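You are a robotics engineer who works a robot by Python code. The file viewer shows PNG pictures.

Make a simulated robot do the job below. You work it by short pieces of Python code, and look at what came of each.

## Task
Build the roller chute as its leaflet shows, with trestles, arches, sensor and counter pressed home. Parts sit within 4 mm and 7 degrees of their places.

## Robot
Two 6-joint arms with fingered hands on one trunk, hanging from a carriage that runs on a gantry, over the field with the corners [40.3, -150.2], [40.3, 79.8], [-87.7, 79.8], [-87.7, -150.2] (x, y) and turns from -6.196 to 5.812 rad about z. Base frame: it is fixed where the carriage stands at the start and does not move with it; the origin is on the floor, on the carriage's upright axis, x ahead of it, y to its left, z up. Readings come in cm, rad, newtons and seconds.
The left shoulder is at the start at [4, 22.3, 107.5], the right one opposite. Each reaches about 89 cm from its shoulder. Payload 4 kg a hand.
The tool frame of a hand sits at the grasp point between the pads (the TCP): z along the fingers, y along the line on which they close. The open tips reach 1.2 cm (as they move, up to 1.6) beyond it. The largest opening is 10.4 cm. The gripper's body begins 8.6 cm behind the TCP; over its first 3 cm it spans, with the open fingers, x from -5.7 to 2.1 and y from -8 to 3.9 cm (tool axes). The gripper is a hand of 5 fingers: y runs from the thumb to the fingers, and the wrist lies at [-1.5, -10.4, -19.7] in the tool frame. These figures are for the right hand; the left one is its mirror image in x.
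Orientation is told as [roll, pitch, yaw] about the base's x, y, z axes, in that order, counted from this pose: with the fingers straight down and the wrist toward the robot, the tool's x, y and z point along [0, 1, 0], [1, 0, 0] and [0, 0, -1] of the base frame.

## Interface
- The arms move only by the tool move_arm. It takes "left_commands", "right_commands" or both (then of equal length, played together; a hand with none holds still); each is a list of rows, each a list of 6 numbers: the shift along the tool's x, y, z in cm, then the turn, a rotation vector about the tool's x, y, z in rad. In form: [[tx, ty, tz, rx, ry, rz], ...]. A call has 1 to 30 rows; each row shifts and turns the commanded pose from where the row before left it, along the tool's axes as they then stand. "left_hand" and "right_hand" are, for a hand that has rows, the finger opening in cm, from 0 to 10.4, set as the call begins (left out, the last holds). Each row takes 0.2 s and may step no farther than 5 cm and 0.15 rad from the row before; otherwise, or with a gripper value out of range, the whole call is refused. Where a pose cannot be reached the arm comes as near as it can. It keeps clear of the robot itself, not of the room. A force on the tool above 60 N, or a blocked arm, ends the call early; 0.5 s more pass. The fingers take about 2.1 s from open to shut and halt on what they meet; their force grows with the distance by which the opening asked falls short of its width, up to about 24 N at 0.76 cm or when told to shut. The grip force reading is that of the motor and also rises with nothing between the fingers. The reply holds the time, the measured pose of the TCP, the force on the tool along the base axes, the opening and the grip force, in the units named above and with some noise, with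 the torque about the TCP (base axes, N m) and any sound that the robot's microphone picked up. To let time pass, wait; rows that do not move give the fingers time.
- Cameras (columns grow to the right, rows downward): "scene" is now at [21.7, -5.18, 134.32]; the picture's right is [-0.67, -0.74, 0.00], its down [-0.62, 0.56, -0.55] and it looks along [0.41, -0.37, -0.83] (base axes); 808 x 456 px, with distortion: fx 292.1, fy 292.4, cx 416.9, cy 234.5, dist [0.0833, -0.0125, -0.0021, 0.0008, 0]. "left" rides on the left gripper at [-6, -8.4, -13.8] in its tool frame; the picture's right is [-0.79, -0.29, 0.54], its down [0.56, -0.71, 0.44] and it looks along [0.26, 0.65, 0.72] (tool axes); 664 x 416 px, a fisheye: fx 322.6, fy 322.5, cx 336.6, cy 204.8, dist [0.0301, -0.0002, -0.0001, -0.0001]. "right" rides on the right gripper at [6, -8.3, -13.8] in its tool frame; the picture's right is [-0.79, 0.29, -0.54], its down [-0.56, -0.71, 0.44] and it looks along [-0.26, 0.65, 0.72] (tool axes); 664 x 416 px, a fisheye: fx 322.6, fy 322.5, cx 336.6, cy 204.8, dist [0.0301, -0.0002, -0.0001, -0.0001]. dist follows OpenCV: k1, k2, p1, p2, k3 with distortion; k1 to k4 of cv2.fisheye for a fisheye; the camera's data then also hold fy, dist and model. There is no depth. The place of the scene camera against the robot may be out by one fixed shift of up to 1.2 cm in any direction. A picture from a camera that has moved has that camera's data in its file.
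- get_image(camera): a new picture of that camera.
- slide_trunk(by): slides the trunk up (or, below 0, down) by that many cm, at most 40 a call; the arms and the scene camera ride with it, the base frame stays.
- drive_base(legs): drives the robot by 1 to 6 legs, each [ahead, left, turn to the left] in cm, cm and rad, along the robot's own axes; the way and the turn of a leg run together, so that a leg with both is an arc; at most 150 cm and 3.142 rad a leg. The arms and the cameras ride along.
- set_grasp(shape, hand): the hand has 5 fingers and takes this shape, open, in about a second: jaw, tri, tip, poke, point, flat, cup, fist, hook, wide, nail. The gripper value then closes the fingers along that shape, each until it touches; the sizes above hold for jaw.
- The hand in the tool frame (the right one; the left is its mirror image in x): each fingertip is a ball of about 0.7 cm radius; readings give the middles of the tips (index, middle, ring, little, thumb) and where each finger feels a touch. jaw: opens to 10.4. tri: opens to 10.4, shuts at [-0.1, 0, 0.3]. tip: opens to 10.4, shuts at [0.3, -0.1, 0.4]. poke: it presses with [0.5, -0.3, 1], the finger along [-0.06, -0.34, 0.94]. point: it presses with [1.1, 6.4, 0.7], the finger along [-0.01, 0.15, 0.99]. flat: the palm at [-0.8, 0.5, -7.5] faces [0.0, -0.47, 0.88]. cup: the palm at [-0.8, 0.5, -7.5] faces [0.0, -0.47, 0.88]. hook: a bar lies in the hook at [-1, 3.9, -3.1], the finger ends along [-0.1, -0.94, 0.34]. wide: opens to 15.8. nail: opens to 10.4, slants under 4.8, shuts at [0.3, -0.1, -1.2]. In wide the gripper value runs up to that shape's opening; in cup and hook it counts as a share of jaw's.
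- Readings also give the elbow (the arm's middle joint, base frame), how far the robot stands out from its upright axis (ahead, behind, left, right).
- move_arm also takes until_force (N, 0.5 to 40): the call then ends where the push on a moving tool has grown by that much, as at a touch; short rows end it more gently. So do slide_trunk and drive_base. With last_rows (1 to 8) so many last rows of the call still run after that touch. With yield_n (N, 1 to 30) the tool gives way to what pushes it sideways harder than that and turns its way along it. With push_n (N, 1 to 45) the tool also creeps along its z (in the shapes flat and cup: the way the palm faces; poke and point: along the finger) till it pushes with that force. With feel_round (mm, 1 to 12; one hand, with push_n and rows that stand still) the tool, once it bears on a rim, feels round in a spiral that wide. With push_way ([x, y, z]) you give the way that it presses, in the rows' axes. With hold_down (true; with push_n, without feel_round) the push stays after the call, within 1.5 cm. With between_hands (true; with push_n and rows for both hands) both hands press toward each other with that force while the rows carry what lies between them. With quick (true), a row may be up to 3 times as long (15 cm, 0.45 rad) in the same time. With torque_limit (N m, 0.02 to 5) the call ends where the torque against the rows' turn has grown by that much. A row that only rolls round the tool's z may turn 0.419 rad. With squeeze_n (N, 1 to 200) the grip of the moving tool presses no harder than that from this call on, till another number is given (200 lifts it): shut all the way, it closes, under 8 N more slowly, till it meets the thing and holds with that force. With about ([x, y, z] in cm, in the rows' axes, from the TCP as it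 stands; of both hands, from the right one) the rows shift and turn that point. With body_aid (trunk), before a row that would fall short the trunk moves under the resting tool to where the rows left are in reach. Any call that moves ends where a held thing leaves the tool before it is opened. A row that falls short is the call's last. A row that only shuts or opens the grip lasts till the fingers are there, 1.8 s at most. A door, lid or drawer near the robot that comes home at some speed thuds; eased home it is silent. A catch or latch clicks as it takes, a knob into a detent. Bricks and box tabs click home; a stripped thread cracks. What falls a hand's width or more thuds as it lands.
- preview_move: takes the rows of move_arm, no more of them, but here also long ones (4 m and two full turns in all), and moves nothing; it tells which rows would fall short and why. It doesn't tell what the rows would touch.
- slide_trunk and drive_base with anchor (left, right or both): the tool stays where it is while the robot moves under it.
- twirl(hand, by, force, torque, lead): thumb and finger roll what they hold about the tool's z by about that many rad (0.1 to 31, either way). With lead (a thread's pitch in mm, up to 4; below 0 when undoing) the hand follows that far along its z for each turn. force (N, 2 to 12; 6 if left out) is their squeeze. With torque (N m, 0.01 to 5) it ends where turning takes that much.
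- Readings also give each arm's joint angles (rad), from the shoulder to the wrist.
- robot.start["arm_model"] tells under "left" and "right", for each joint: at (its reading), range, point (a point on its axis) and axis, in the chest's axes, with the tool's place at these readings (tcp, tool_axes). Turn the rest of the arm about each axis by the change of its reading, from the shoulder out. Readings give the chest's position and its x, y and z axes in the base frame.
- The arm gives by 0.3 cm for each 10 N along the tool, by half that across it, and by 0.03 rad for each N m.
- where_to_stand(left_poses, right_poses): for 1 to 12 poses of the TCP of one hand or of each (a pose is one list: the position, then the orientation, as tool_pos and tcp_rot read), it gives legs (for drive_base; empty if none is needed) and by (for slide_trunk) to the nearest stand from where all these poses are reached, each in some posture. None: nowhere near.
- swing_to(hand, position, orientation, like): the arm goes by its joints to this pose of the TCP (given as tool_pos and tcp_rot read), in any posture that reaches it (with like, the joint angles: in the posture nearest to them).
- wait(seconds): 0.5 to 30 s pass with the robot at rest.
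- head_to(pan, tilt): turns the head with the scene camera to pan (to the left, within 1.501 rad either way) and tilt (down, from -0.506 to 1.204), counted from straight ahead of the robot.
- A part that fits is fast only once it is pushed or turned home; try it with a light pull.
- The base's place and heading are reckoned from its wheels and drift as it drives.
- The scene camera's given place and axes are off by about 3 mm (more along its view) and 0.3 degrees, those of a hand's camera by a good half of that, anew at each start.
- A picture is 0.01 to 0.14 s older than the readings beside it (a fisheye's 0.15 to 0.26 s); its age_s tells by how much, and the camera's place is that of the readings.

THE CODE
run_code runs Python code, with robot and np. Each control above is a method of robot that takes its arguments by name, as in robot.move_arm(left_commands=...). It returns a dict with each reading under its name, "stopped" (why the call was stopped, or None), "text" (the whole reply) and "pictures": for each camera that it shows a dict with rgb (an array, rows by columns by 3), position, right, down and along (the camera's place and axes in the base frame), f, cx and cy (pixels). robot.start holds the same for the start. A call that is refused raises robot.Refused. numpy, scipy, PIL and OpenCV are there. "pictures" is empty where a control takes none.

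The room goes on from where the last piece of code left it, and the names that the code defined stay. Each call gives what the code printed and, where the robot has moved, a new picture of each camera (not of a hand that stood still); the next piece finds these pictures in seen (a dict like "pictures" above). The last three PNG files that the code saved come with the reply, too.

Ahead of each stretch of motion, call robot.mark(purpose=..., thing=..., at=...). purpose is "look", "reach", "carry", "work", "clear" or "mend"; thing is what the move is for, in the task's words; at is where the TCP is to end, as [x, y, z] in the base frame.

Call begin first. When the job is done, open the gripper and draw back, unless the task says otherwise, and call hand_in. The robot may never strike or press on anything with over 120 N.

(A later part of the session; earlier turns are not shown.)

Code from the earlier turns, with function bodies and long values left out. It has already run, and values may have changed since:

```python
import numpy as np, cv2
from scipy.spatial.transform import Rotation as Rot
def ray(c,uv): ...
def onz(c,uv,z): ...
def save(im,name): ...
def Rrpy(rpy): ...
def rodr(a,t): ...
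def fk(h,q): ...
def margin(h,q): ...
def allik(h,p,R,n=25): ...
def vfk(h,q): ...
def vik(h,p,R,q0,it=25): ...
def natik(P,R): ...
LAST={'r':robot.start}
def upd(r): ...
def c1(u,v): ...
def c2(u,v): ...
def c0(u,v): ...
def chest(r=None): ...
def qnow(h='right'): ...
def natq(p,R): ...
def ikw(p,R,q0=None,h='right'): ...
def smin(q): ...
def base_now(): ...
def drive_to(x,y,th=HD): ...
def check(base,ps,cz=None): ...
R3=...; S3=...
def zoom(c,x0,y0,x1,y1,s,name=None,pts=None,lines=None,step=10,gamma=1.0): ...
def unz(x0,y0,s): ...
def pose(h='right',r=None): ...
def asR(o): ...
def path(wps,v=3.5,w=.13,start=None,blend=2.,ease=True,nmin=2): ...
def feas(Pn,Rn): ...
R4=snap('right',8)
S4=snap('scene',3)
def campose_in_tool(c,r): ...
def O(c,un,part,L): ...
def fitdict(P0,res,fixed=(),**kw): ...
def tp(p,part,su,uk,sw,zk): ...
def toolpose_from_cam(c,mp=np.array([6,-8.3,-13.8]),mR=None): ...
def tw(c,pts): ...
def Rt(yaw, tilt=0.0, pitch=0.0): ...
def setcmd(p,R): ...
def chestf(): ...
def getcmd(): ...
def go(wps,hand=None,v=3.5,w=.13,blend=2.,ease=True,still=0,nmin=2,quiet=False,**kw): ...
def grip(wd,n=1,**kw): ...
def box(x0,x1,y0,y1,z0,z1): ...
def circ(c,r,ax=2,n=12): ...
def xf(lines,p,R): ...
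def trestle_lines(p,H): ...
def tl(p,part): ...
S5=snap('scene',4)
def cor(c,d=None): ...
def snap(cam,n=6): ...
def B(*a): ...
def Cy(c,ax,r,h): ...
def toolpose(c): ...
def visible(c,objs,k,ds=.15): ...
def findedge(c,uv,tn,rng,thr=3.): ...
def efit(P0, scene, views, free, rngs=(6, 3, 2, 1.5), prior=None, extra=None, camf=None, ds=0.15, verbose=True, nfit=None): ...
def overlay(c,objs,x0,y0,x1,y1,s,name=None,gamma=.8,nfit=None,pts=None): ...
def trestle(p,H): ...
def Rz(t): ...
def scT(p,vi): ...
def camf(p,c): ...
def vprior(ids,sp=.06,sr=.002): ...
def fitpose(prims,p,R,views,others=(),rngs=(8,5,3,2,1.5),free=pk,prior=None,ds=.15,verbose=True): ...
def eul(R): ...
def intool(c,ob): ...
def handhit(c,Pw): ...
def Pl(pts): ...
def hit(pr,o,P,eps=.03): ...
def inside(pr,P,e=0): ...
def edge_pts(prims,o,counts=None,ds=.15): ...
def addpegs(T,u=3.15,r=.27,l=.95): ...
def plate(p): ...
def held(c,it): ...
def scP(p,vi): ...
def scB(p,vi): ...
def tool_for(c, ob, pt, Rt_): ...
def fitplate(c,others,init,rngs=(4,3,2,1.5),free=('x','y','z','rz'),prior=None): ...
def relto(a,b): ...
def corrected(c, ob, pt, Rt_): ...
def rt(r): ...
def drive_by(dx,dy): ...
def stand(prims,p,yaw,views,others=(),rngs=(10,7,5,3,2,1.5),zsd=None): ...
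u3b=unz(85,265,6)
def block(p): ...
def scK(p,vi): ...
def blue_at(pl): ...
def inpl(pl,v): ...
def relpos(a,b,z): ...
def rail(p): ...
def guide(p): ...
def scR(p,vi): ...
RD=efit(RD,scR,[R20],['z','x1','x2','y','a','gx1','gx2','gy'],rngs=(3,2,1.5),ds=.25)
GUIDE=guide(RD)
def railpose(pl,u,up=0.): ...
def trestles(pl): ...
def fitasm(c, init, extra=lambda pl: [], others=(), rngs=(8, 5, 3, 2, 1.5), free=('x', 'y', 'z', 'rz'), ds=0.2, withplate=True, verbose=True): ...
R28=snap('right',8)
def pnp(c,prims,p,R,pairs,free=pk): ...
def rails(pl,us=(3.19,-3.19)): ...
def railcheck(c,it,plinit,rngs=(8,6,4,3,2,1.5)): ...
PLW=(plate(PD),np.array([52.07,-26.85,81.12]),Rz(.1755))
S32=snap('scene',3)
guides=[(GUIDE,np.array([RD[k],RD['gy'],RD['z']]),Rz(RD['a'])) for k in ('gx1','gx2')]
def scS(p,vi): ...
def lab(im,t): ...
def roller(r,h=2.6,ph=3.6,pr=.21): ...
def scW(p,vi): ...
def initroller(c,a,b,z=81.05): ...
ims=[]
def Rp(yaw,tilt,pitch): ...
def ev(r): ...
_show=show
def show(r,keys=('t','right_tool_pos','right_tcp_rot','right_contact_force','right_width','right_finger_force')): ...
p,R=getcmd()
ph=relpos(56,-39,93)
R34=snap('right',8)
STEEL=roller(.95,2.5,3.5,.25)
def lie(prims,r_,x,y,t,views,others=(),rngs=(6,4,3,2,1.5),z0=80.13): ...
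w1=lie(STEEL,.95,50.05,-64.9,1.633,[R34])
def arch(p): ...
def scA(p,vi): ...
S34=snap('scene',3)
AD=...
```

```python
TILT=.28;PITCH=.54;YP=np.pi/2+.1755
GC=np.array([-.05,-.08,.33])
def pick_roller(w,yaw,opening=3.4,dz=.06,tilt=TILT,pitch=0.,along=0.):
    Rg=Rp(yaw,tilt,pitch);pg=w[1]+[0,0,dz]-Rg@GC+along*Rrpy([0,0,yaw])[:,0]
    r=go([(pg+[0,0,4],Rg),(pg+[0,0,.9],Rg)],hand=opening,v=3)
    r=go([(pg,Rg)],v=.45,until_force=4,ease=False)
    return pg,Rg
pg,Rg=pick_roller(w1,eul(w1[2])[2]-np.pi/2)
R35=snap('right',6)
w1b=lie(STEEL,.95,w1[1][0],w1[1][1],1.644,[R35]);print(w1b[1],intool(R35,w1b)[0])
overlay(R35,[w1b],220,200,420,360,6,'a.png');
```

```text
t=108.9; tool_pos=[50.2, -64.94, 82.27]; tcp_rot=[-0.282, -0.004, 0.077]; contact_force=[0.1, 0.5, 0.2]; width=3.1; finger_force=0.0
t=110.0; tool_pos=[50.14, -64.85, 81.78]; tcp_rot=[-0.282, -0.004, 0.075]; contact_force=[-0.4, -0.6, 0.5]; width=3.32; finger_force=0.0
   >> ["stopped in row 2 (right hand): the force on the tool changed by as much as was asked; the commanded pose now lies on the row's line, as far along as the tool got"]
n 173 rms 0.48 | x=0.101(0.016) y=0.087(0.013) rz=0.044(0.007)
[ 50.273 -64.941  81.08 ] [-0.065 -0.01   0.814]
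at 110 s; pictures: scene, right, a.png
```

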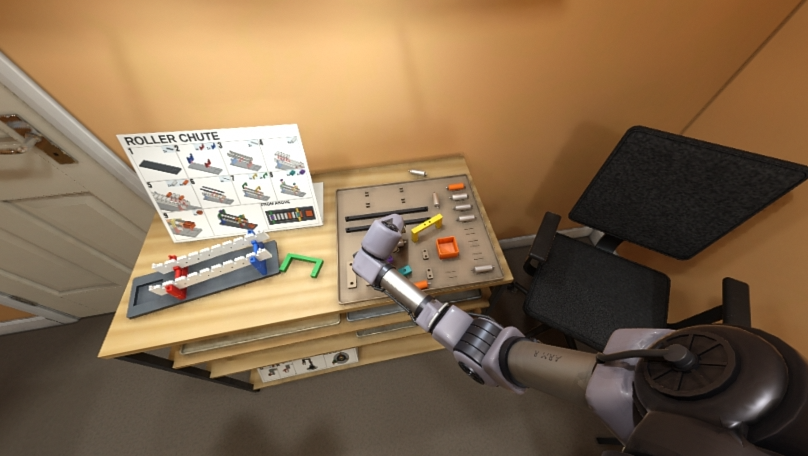

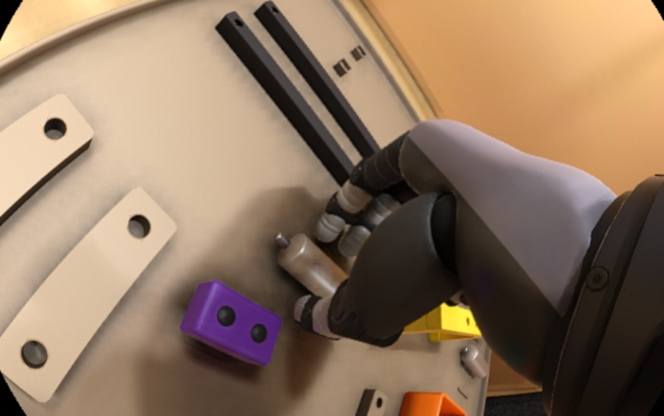

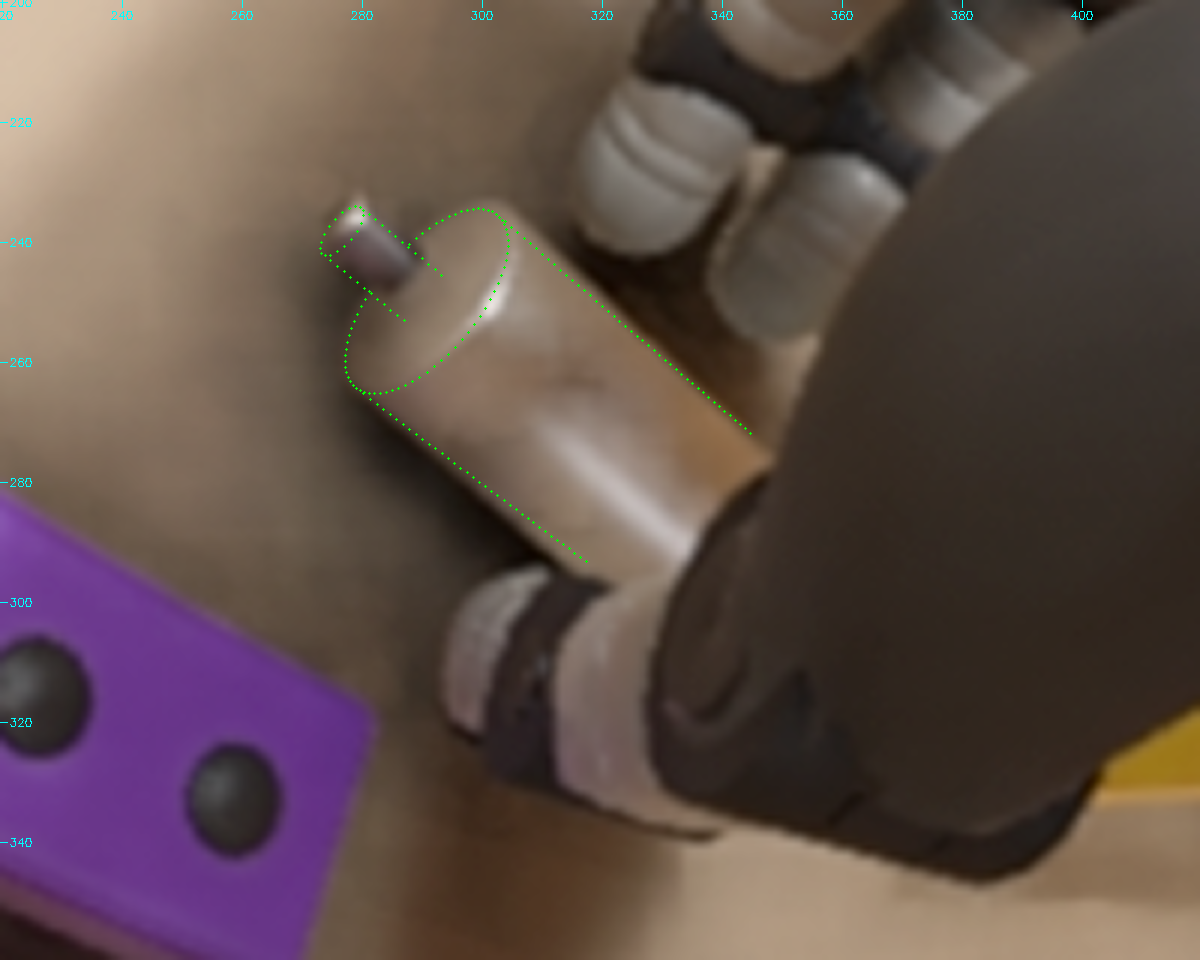

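```python
rt(LAST['r'])
w=dict(x=50.2,y=-65,t=1.644,r=.98,h=2.5,ph=3.5,pr=.25,dz=0.)
w=efit(w,scW,[R34,R35],['x','y','t','r','h','ph','dz'],rngs=(3,2,1.5),ds=.06)
overlay(R35,scW(w,0),240,200,400,330,7,'a.png')
print(tw(R35,LAST['r']['right_fingertips']))
pu=stand(block(dict(a=1.72,b=1.02,h=1.55)),[44.62,-61.34,81.1],1.771,[R35],rngs=(8,5,3,2,1.5));print(pu[1],eul(pu[2]))
g=stand(GUIDE,guides[1][1],RD['a'],[R35,R34],rngs=(8,5,3,2,1.5));print(g[1],eul(g[2]))
```

```text
t: 110.0
right_tool_pos: [50.14, -64.85, 81.78]
right_tcp_rot: [-0.282, -0.004, 0.075]
right_contact_force: [-0.4, -0.6, 0.5]
right_torque: [0.01, -0.05, -0.02]
right_width: 3.32
right_finger_force: 0.0
right_fingertips: [[0.81, 2.47, 0.38], [-0.96, 2.36, 0.38], [-2.61, -0.69, -5.51], [-4.18, -0.91, -6.2], [-0.01, -2.49, 0.27]]
right_touch: [[1.18, 2.51, 1.22], -, -, -, -]
stopped in row 2 (right hand): the force on the tool changed by as much as was asked; the commanded pose now lies on the row's line, as far along as the tool got
n 619 rms 0.35 | x=50.146(0.018) y=-64.892(0.019) t=1.637(0.003) r=0.997(0.005) h=2.418(0.011) ph=3.467(0.019) dz=0.049(0.034)
[[ 52.675 -63.799  81.262]
 [ 52.689 -65.504  81.752]
 [ 49.627 -65.686  87.859]
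 [ 49.501 -67.016  88.956]
 [ 47.783 -64.921  81.58 ]]
n 126 rms 0.41 | x=0.131(0.014) y=-0.048(0.021) z=0.014(0.048) rz=-0.023(0.006)
[ 44.751 -61.388  81.114] [0.    0.    1.748]
n 779 rms 0.27 | x=0.022(0.016) y=0.104(0.022) z=0.010(0.016) rz=0.001(0.001)
[ 57.866 -64.054  80.139] [ 0.     0.    -0.013]
at 110 s; pictures: a.png
```

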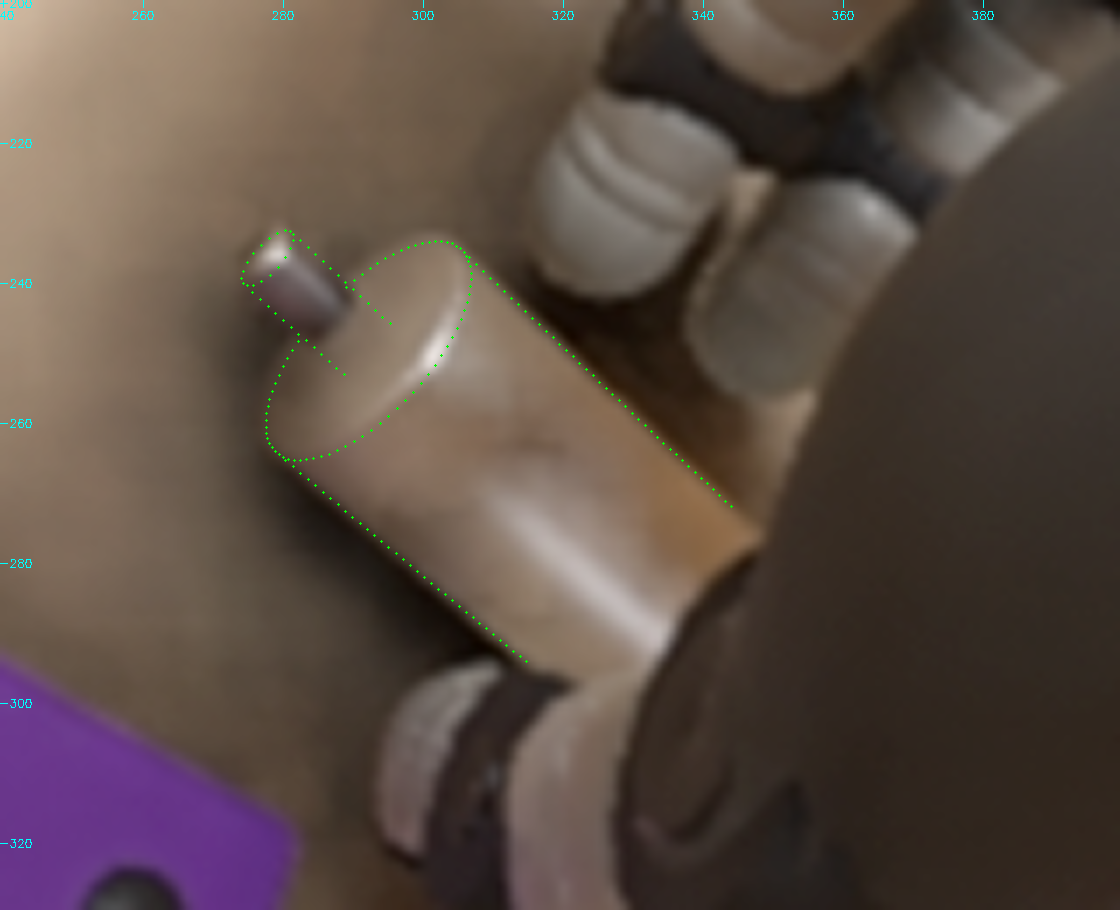

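```python
STEEL=roller(1.0,2.44,3.48,.25);ORANGE=roller(1.02,2.48,3.5,.25);TILT=.15
Rg=Rp(.066,TILT,0);pg=np.array([50.2,-64.85,81.72])
r=go([(pg,Rg)],nmin=2)
r=grip(0,squeeze_n=10)
R36=snap('right',4)
def seat(pl,k,up=0.):
    # axle centre of roller k (1 = top end)
    p_,R_=railpose(pl,0,-.03);return p_+R_@[0,(k-5)*2.8,RD['H']-RD['sd']+.23+up]
robot.mark(purpose='carry',thing='steel roller 1',at=seat(PLW,1,.6).tolist())
Rc=Rp(YP,TILT,PITCH);ph=relpos(57,-38,94.5)
r=go([(pg+[0,0,5],Rg),(pg+[0,0,9],Rp(.35,TILT,.05)),(ph,Rc)],v=2.5,w=.14)
print(r['right_fingertips'],r['right_touch'])
R37=snap('right',8)
it0=(np.array([0,-.08,.5]),Rrpy([0,0,0]).T@Rz(np.pi/2));it0=(it0[0],rodr([0,1,0],TILT)@it0[1])
ob37=fitpose(STEEL,*held(R37,it0),[R37],rngs=(6,4,3,2,1.5),ds=.06,prior={'rx':(0,.1),'ry':(0,.1),'z':(0,.15)});print(intool(R37,ob37)[0],ob37[2][:,0])
overlay(R37,[ob37],240,200,400,330,7,'a.png');
```

```text
t=111.0; tool_pos=[50.15, -64.86, 81.74]; tcp_rot=[-0.153, 0.001, 0.066]; contact_force=[-0.2, -0.1, -0.3]; width=3.33; finger_force=0.0
t=112.3; tool_pos=[50.24, -64.91, 81.77]; tcp_rot=[-0.153, 0.001, 0.066]; contact_force=[-0.4, -0.2, -0.2]; width=1.58; finger_force=10.4
[[0.65, 1.49, 0.37], [-1.06, 1.35, 0.39], [-2.59, -0.74, -5.54], [-4.22, -0.85, -6.33], [0.0, -1.63, 0.23]] [('right_touch', [[0.72, 1.03, 0.34], [-0.9, 0.88, 0.45], None, None, [0.0, -1.01, 0.36]])]
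t=116.0; tool_pos=[49.93, -63.26, 94.59]; tcp_rot=[-0.146, 0.539, 1.741]; contact_force=[0.8, 0.2, -0.1]; width=1.57; finger_force=9.3
[[0.65, 1.49, 0.37], [-1.06, 1.35, 0.39], [-2.67, -0.55, -6.55], [-4.38, -0.77, -7.06], [-0.08, -1.48, 0.34]] [[0.73, 1.01, 0.27], [-0.95, 0.87, 0.51], None, None, [-0.02, -1.02, 0.41]]
n 232 rms 0.35 | x=0.129(0.030) y=0.183(0.016) z=-0.268(0.091) rx=-0.009(0.099) ry=0.002(0.017) rz=-0.073(0.006)
[-0.135  0.194  0.67 ] [-0.995 -0.095  0.006]
at 116 s; pictures: scene, right, a.png
```

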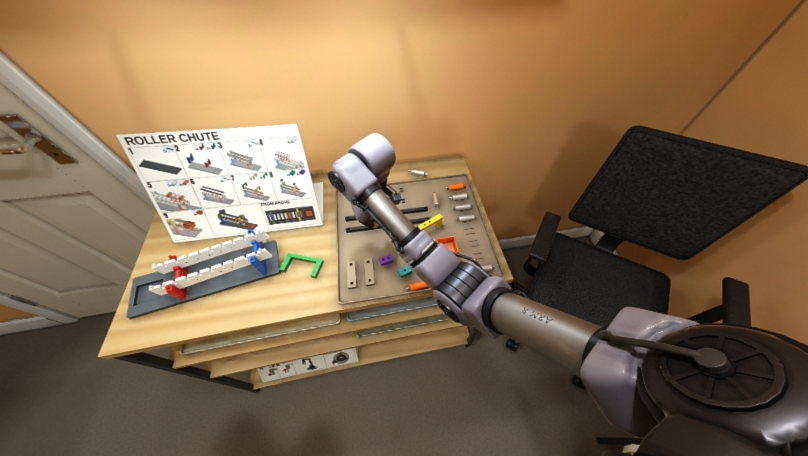

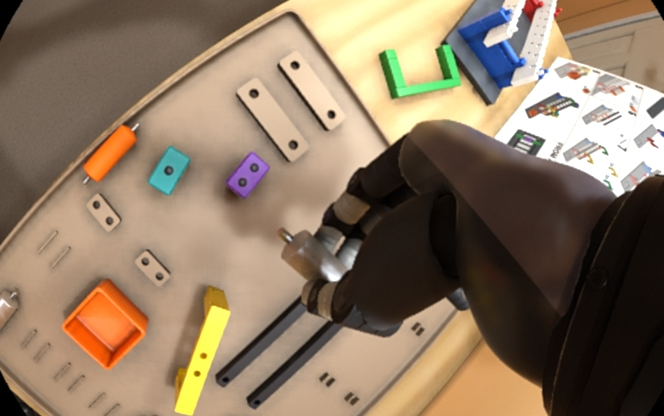

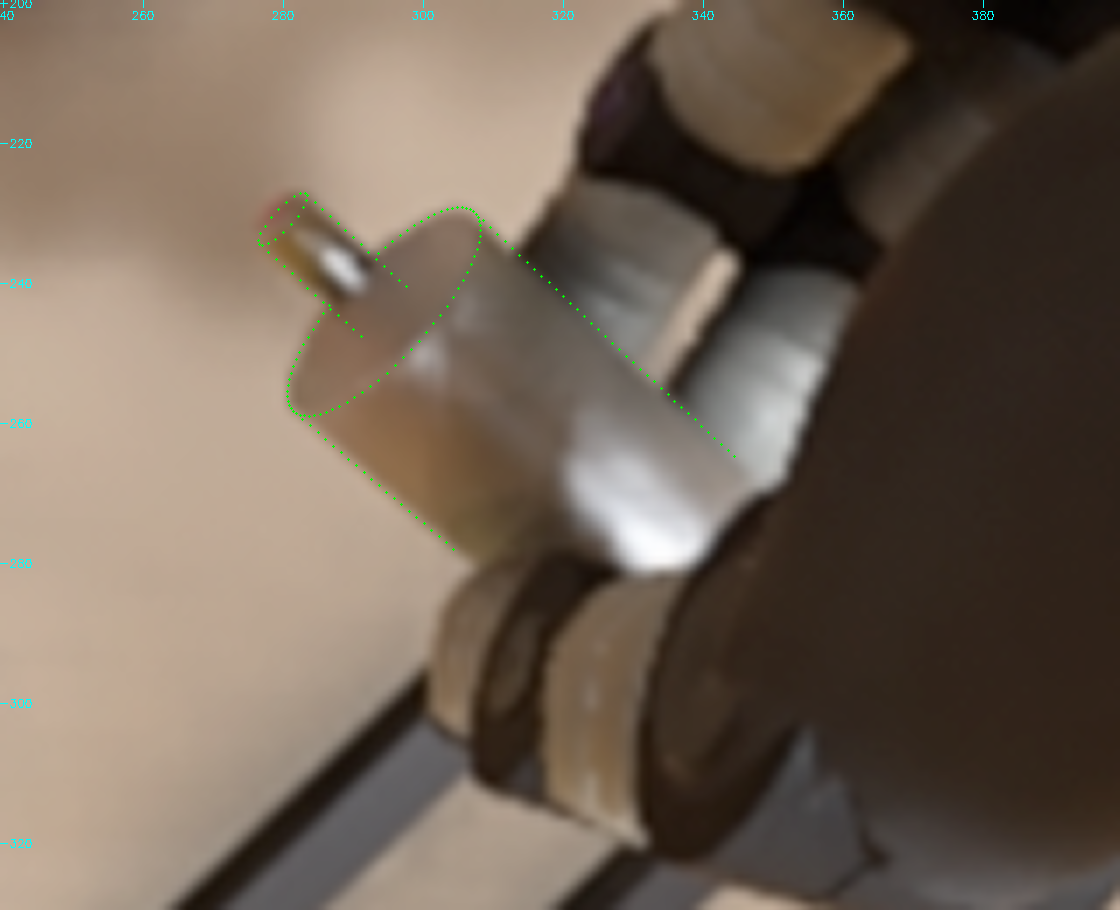

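```python
PLACED=[]
def placed(pl): return [(pr,seat(pl,k),pl[2]) for k,pr in PLACED]
def fitroller(c,prims,it,rngs=(5,3,2,1.5),others=(),sd=.12):
    p0,R0_=held(c,it);pt_,Rt_=toolpose(c);d=p0-cor(c)['position'];d/=np.linalg.norm(d)
    ax=R0_[:,0];e2=np.cross(d,ax);e2/=np.linalg.norm(e2);e1=np.cross(e2,d);e3=np.cross(ax,e2)
    def sc(q,vi): return [(prims,p0+q['a']*e1+q['b']*e2+q['d']*d,Rot.from_rotvec(q['u']*e2+q['v']*e3).as_matrix()@R0_)]+list(others)
    q=efit(dict(a=0.,b=0.,d=0.,u=0.,v=0.),sc,[c],['a','b','d','u','v'],rngs=rngs,ds=.06,nfit=1,prior={'d':(0,sd/.4),'u':(0,.04/.4)})
    return sc(q,0)[0]
def asm(c,plinit,others=(),rngs=(8,5,3,2,1.5),**kw):
    return fitasm(c,plinit,extra=lambda pl:rails(pl),others=list(others)+placed(plinit),rngs=rngs,**kw)
def roll_to(ob,pl):
    # least turn that lays the roller's axle across the chute
    a=ob[2][:,0];b=pl[2][:,0]*np.sign(a@pl[2][:,0]);v=np.cross(a,b);return Rot.from_rotvec(v/np.linalg.norm(v)*np.arcsin(np.linalg.norm(v))).as_matrix()@ob[2]
def rollrep(ob,pl,k):
    Rr=railpose(pl,0)[1];s=seat(pl,k);a=ob[2][:,0]*np.sign(ob[2][:,0]@pl[2][:,0])
    print('roller',k,'centre',Rr.T@(ob[1]-s),' near pin',(Rr.T@(ob[1]-3.2*a-s))[1:],' far pin',(Rr.T@(ob[1]+3.2*a-s))[1:])
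it37=intool(R37,ob37);it37=(it37[0]-.2*np.array([-.33,.49,.81]),it37[1])
p0,_=getcmd();tg=seat(PLW,1)
r=drive_by(tg[0]-p0[0],tg[1]-p0[1])
R38=snap('right',8)
ob38=fitroller(R38,STEEL,it37);pl38=asm(R38,PLW,[ob38]);print(pl38[1],eul(pl38[2]));rollrep(ob38,pl38,1)
overlay(R38,[ob38,pl38]+trestles(pl38)+rails(pl38),150,0,520,380,3,'a.png');
```

```text
t=118.5; tool_pos=[51.69, -27.93, 94.57]; tcp_rot=[-0.147, 0.538, 1.744]; contact_force=[0.1, 0.2, -0.6]; width=1.66; finger_force=10.3
n 224 rms 0.26 | a=-0.007(0.021) b=-0.021(0.011) d=0.127(0.103) u=0.016(0.010) v=0.015(0.005)
n 1681 rms 0.39 | x=-0.331(0.004) y=0.142(0.008) z=-0.008(0.015) rz=0.001(0.000)
[ 51.747 -26.707  81.112] [0.    0.    0.176]
roller 1 centre [-0.01  -0.768  5.588]  near pin [-0.484  5.692]  far pin [-1.053  5.484]
at 118 s; pictures: scene, right, left, a.png
```

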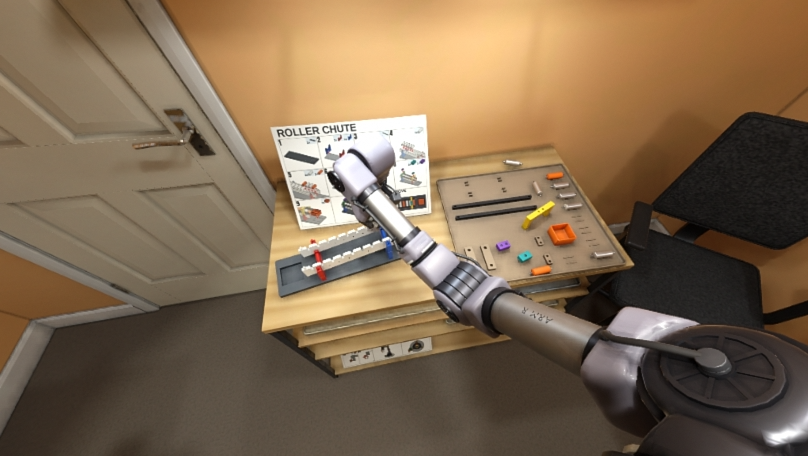

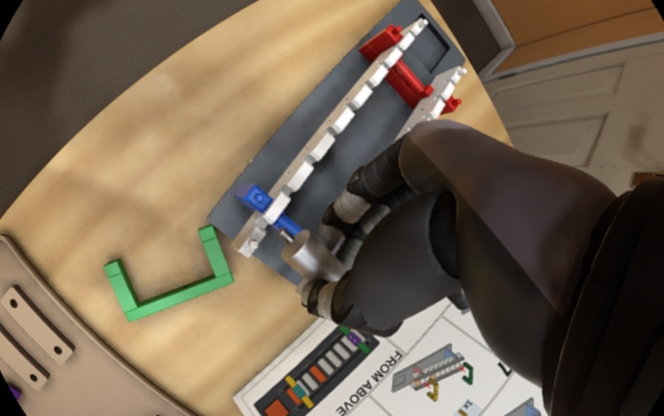

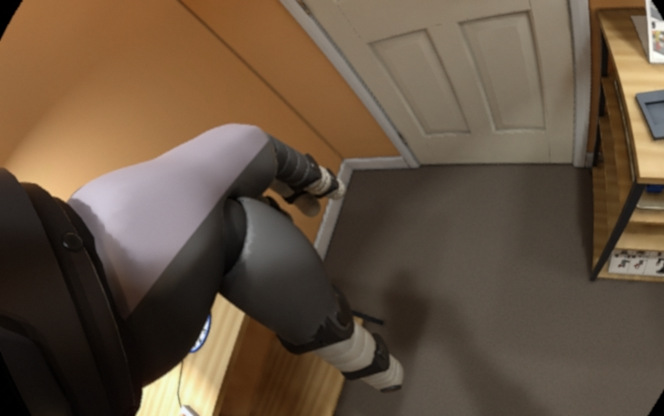

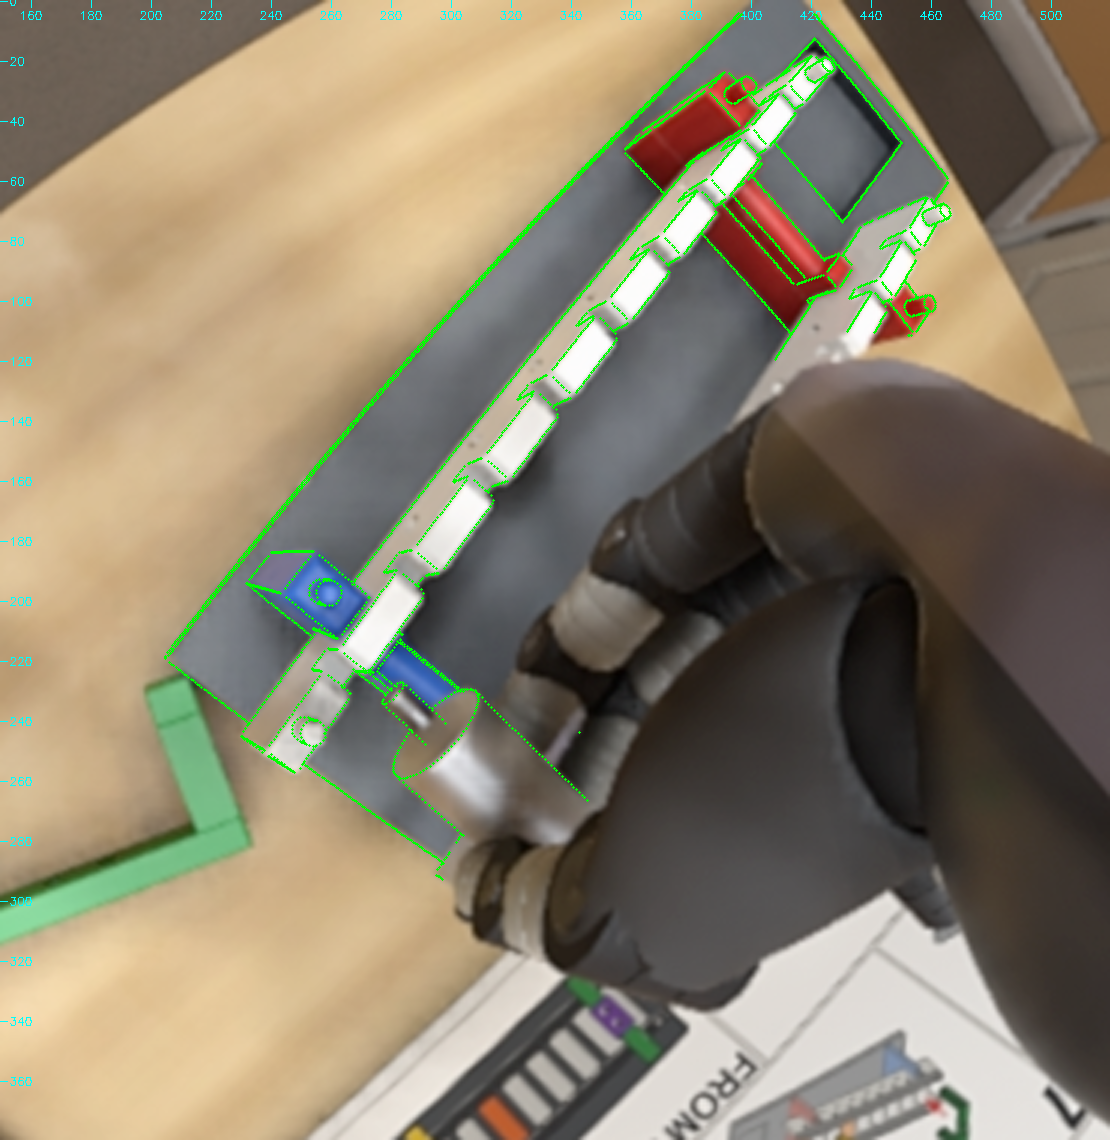

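```python
def hover_roller(c,ob,pl,k,up=1.6):
    p,R=corrected(c,ob,seat(pl,k,up),roll_to(ob,pl));n=railpose(pl,0)[1][:,2]
    p=p+(toolpose(c)[0]-getcmd()[0])*.0
    return go([(p+1.5*n,R),(p,R)],v=2,still=1,blend=1)
r=hover_roller(R38,ob38,pl38,1)
R39=snap('right',8)
ob39=fitroller(R39,STEEL,intool(R38,ob38),rngs=(3,2,1.5));pl39=asm(R39,pl38,[ob39],rngs=(5,3,2,1.5));print(pl39[1],eul(pl39[2]));rollrep(ob39,pl39,1)
overlay(R39,[ob39,pl39]+trestles(pl39)+rails(pl39),200,140,420,330,6,'a.png');
```

```text
t=119.5; tool_pos=[51.55, -27.87, 90.44]; tcp_rot=[-0.174, 0.544, 1.823]; contact_force=[-0.8, 0.0, -0.2]; width=1.66; finger_force=10.1
n 227 rms 0.30 | a=-0.001(0.022) b=-0.000(0.012) d=0.014(0.102) u=-0.002(0.011) v=0.001(0.005)
n 1599 rms 0.38 | x=0.076(0.004) y=-0.169(0.006) z=-0.276(0.012) rz=-0.001(0.000)
[ 51.812 -26.878  80.837] [0.    0.    0.175]
roller 1 centre [-0.038  0.021  1.887]  near pin [0.028 1.872]  far pin [0.014 1.903]
at 120 s; pictures: scene, right, a.png
```

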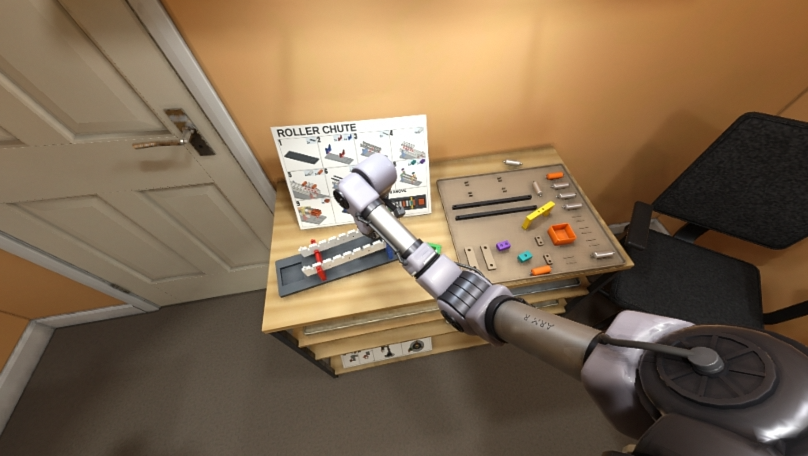

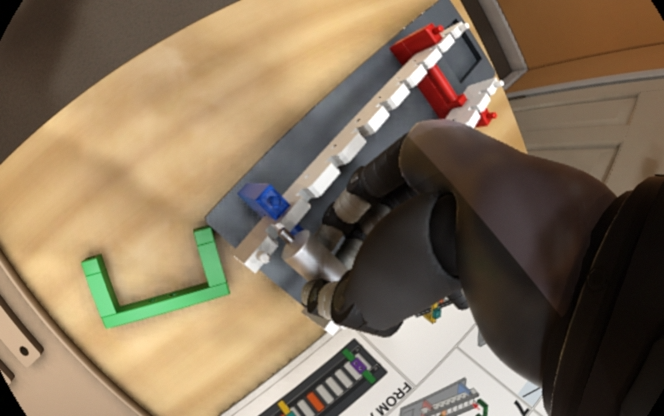

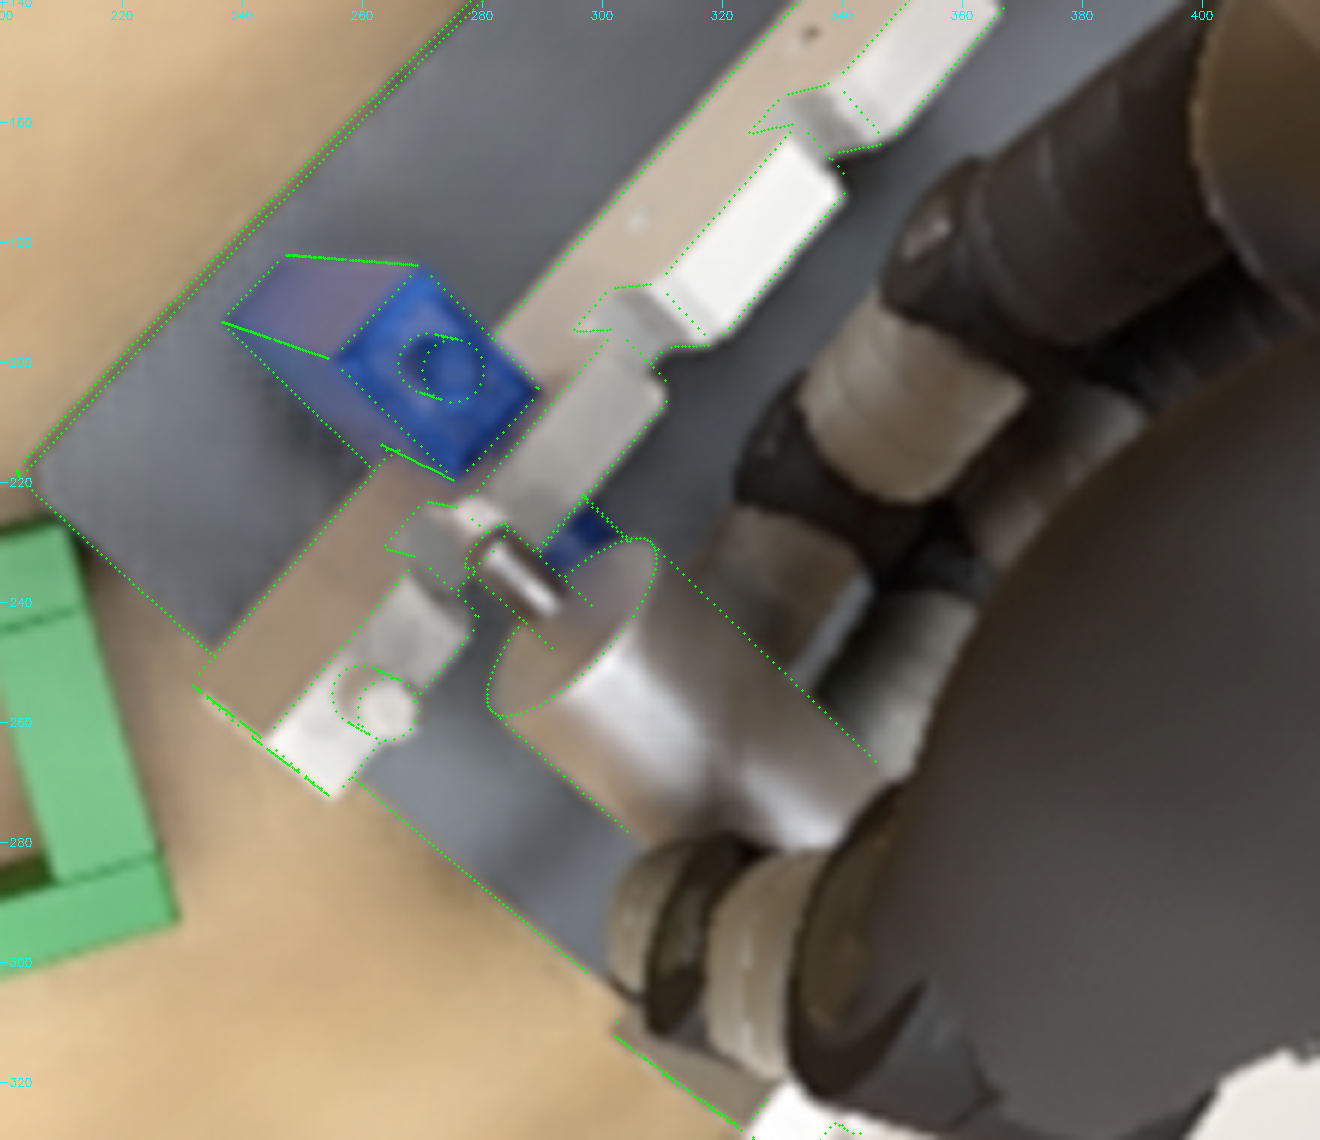

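```python
def insert_roller(c,ob,pl,k,up=.45,f=2.5):
    n=railpose(pl,0)[1][:,2];h=(ob[1]-seat(pl,k))@n
    p,R=corrected(c,ob,seat(pl,k,up),roll_to(ob,pl))
    return go([(p+n*max(h-up-.35,.1),R),(p,R)],v=.35,until_force=f,ease=False,blend=0)
r=insert_roller(R39,ob39,pl39,1,.4)
R40=snap('right',8)
ob40=fitroller(R40,STEEL,intool(R39,ob39),rngs=(3,2,1.5),others=rails(pl39));pl40=asm(R40,pl39,[ob40],rngs=(5,3,2,1.5));print(pl40[1],eul(pl40[2]));rollrep(ob40,pl40,1)
zoom(R40,200,140,420,330,5,'a.png',gamma=.8);
```

```text
t=121.7; tool_pos=[51.9, -27.83, 89.04]; tcp_rot=[-0.167, 0.537, 1.825]; contact_force=[0.4, 0.1, 0.2]; width=1.66; finger_force=10.6
n 187 rms 0.35 | a=-0.037(0.035) b=-0.009(0.012) d=-0.061(0.107) u=-0.031(0.019) v=-0.001(0.006)
n 1588 rms 0.40 | x=-0.091(0.004) y=-0.020(0.006) z=0.252(0.011) rz=0.002(0.000)
[ 51.743 -26.894  81.089] [0.    0.    0.177]
roller 1 centre [0.051 0.006 0.196]  near pin [0.025 0.11 ]  far pin [-0.013  0.283]
at 122 s; pictures: scene, right, a.png
```

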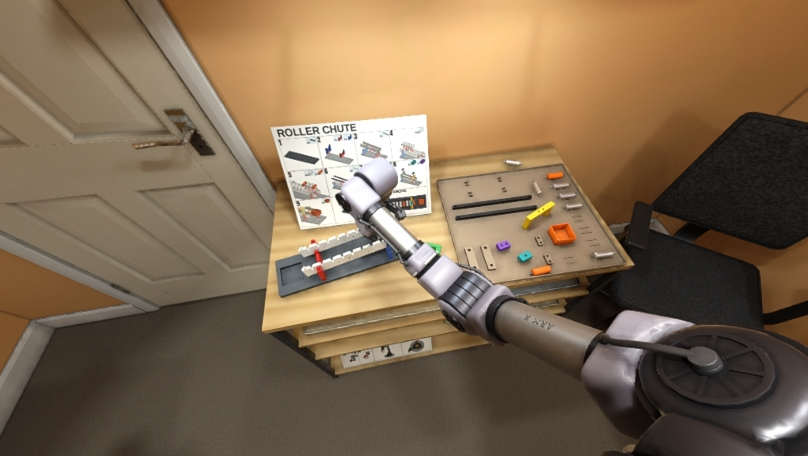

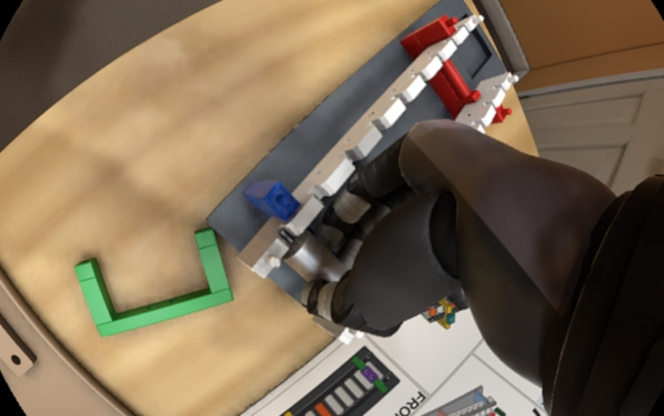

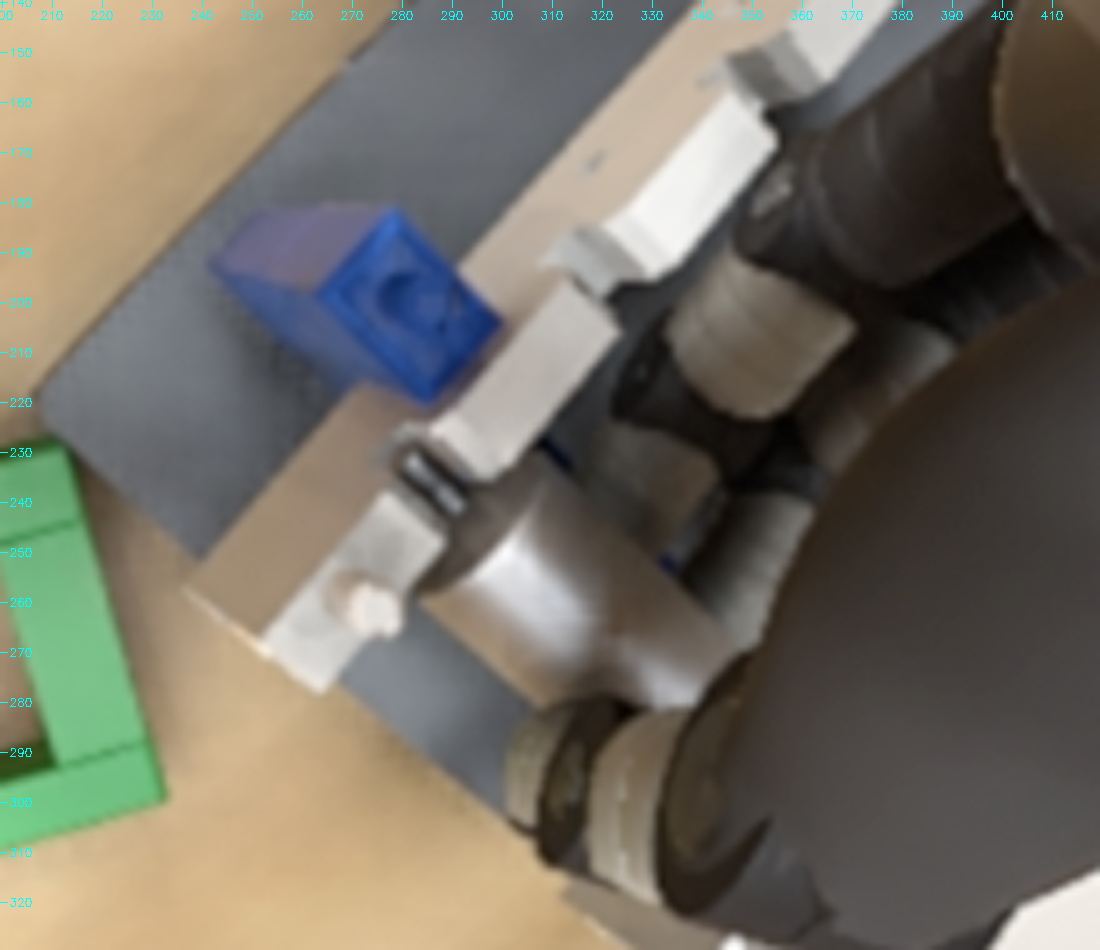

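```python
def toolray(c,uv,x):
    p,R=toolpose(c);cc=cor(c);o=R.T@(cc['position']-p);d=R.T@ray(cc,uv)[0];return o+d*(x-o[0])/d[0]
a=zoom(R28,290,160,400,345,6,gamma=.6);b=zoom(R35,290,160,400,345,6,gamma=.6);save(np.hstack([a,b]),'a.png')
print(R28['tips'],R35['tips'])
zoom(S4,380,195,430,235,22,'b.png',gamma=.7);
```

```text
[[0.67, 2.01, 0.4], [-1.01, 1.94, 0.34], [-2.6, -0.7, -5.62], [-4.13, -0.97, -6.19], [0.04, -2.11, 0.38]] [[0.81, 2.47, 0.38], [-0.96, 2.36, 0.38], [-2.61, -0.69, -5.51], [-4.18, -0.91, -6.2], [-0.01, -2.49, 0.27]]
at 122 s; pictures: a.png, b.png
```

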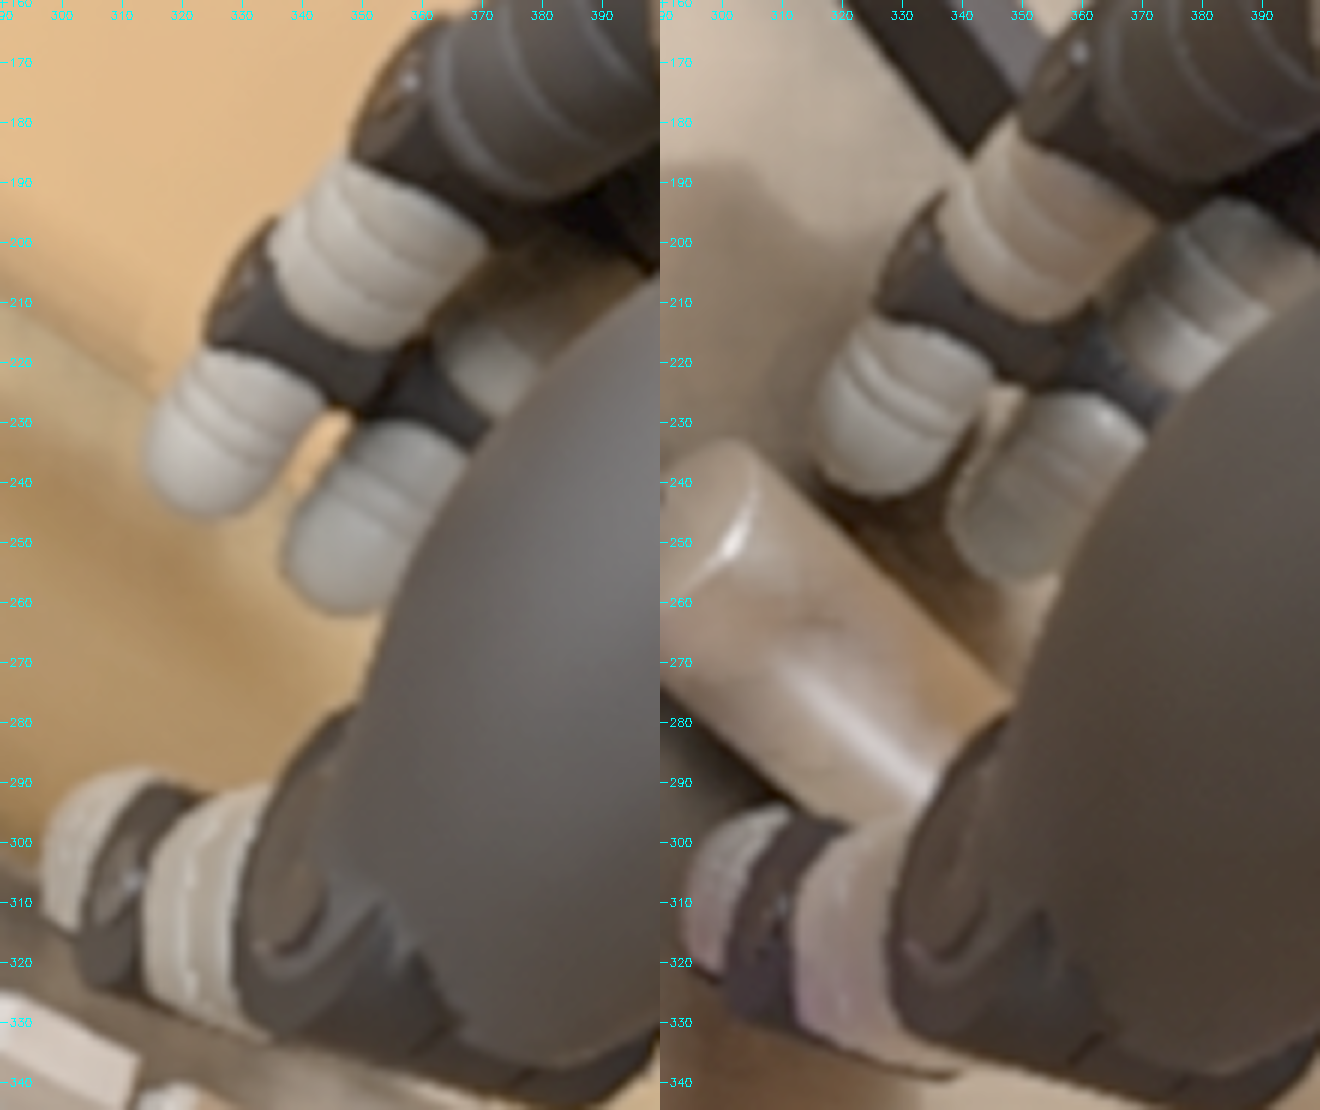

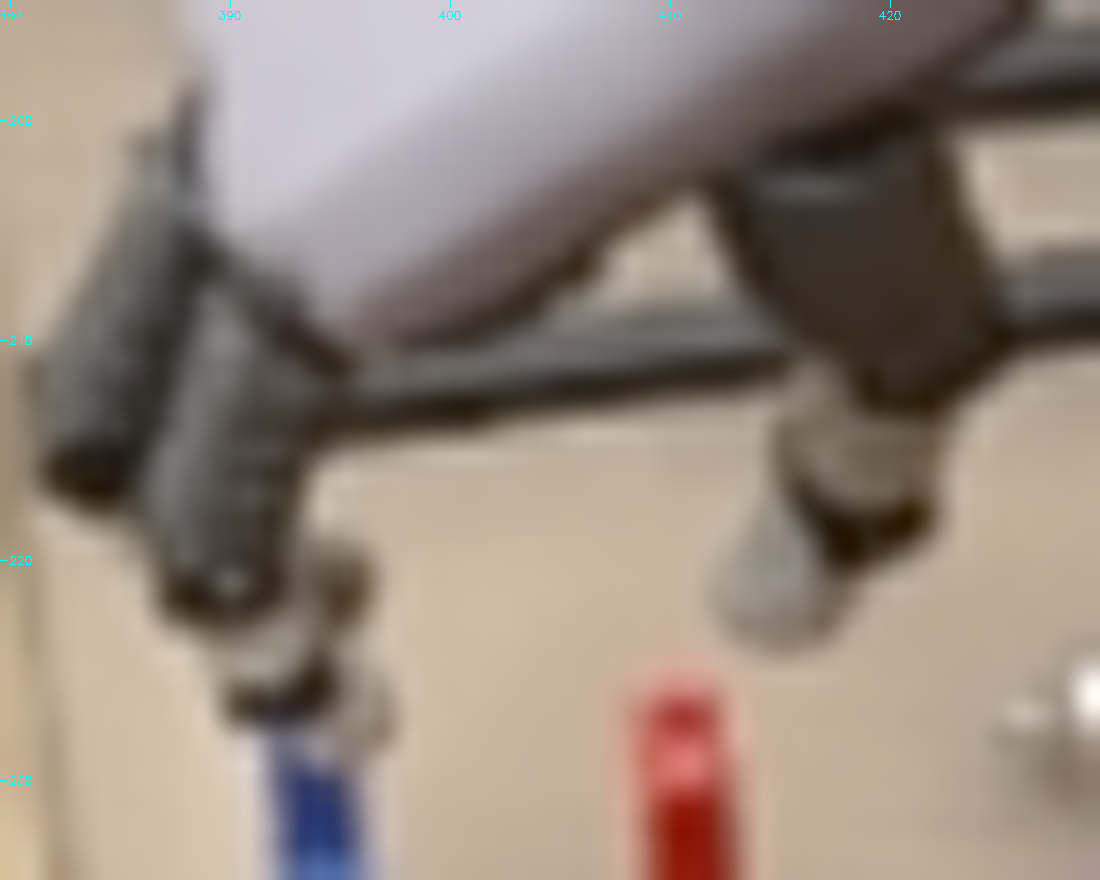

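```python
ua=unz(290,160,6);ub=lambda u,v:unz(290,160,6)(u-660,v)
for n,c,uf,L in [('open2.7',R28,ua,[('DIP',(242,287),1.5),('PIP',(390,97),1.85),('thIP',(118,868),.8),('thMCP',(295,855),1.15)]),('open3.3',R35,ub,[('DIP',(912,258),1.55),('PIP',(1060,70),1.9),('thIP',(768,897),.8),('thMCP',(945,860),1.15)])]:
    for m,uv,x in L: print(n,m,toolray(c,uf(*uv),x),toolray(c,uf(*uv),x-.2))
p,R=toolpose(R4);cs=cor(S4);u=unz(380,195,22)
for m,uv,x in [('tip',(350,715),.8),('DIP',(280,690),1.5),('PIP',(220,585),1.85),('midPIP',(95,470),0),('thtip',(780,595),.1),('thIP',(870,525),.8),('thMCP',(920,350),1.1)]:
    o=R.T@(cs['position']-p);d=R.T@ray(cs,u(*uv))[0];print(m,o+d*(x-o[0])/d[0])
```

```text
open2.7 DIP [ 1.5    3.121 -0.587] [1.3   3.64  0.008]
open2.7 PIP [ 1.85   3.482 -3.252] [ 1.65   4.063 -2.738]
open2.7 thIP [ 0.8   -2.772 -1.139] [ 0.6   -2.554 -0.647]
open2.7 thMCP [ 1.15  -3.625 -4.476] [ 0.95  -3.427 -4.088]
open3.3 DIP [ 1.55   3.413 -0.672] [ 1.35   3.952 -0.074]
open3.3 PIP [ 1.9    3.701 -3.37 ] [ 1.7    4.301 -2.854]
open3.3 thIP [ 0.8   -3.028 -1.161] [ 0.6  -2.82 -0.67]
open3.3 thMCP [ 1.15  -3.635 -4.375] [ 0.95  -3.437 -3.982]
tip [0.8   2.801 0.616]
DIP [ 1.5    3.632 -1.037]
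PIP [ 1.85   4.196 -3.646]
midPIP [ 0.     5.377 -3.651]
thtip [ 0.1   -2.505  0.395]
thIP [ 0.8   -3.437 -1.671]
thMCP [ 1.1   -3.894 -5.168]
at 122 s; pictures: none, as the robot has not moved
```

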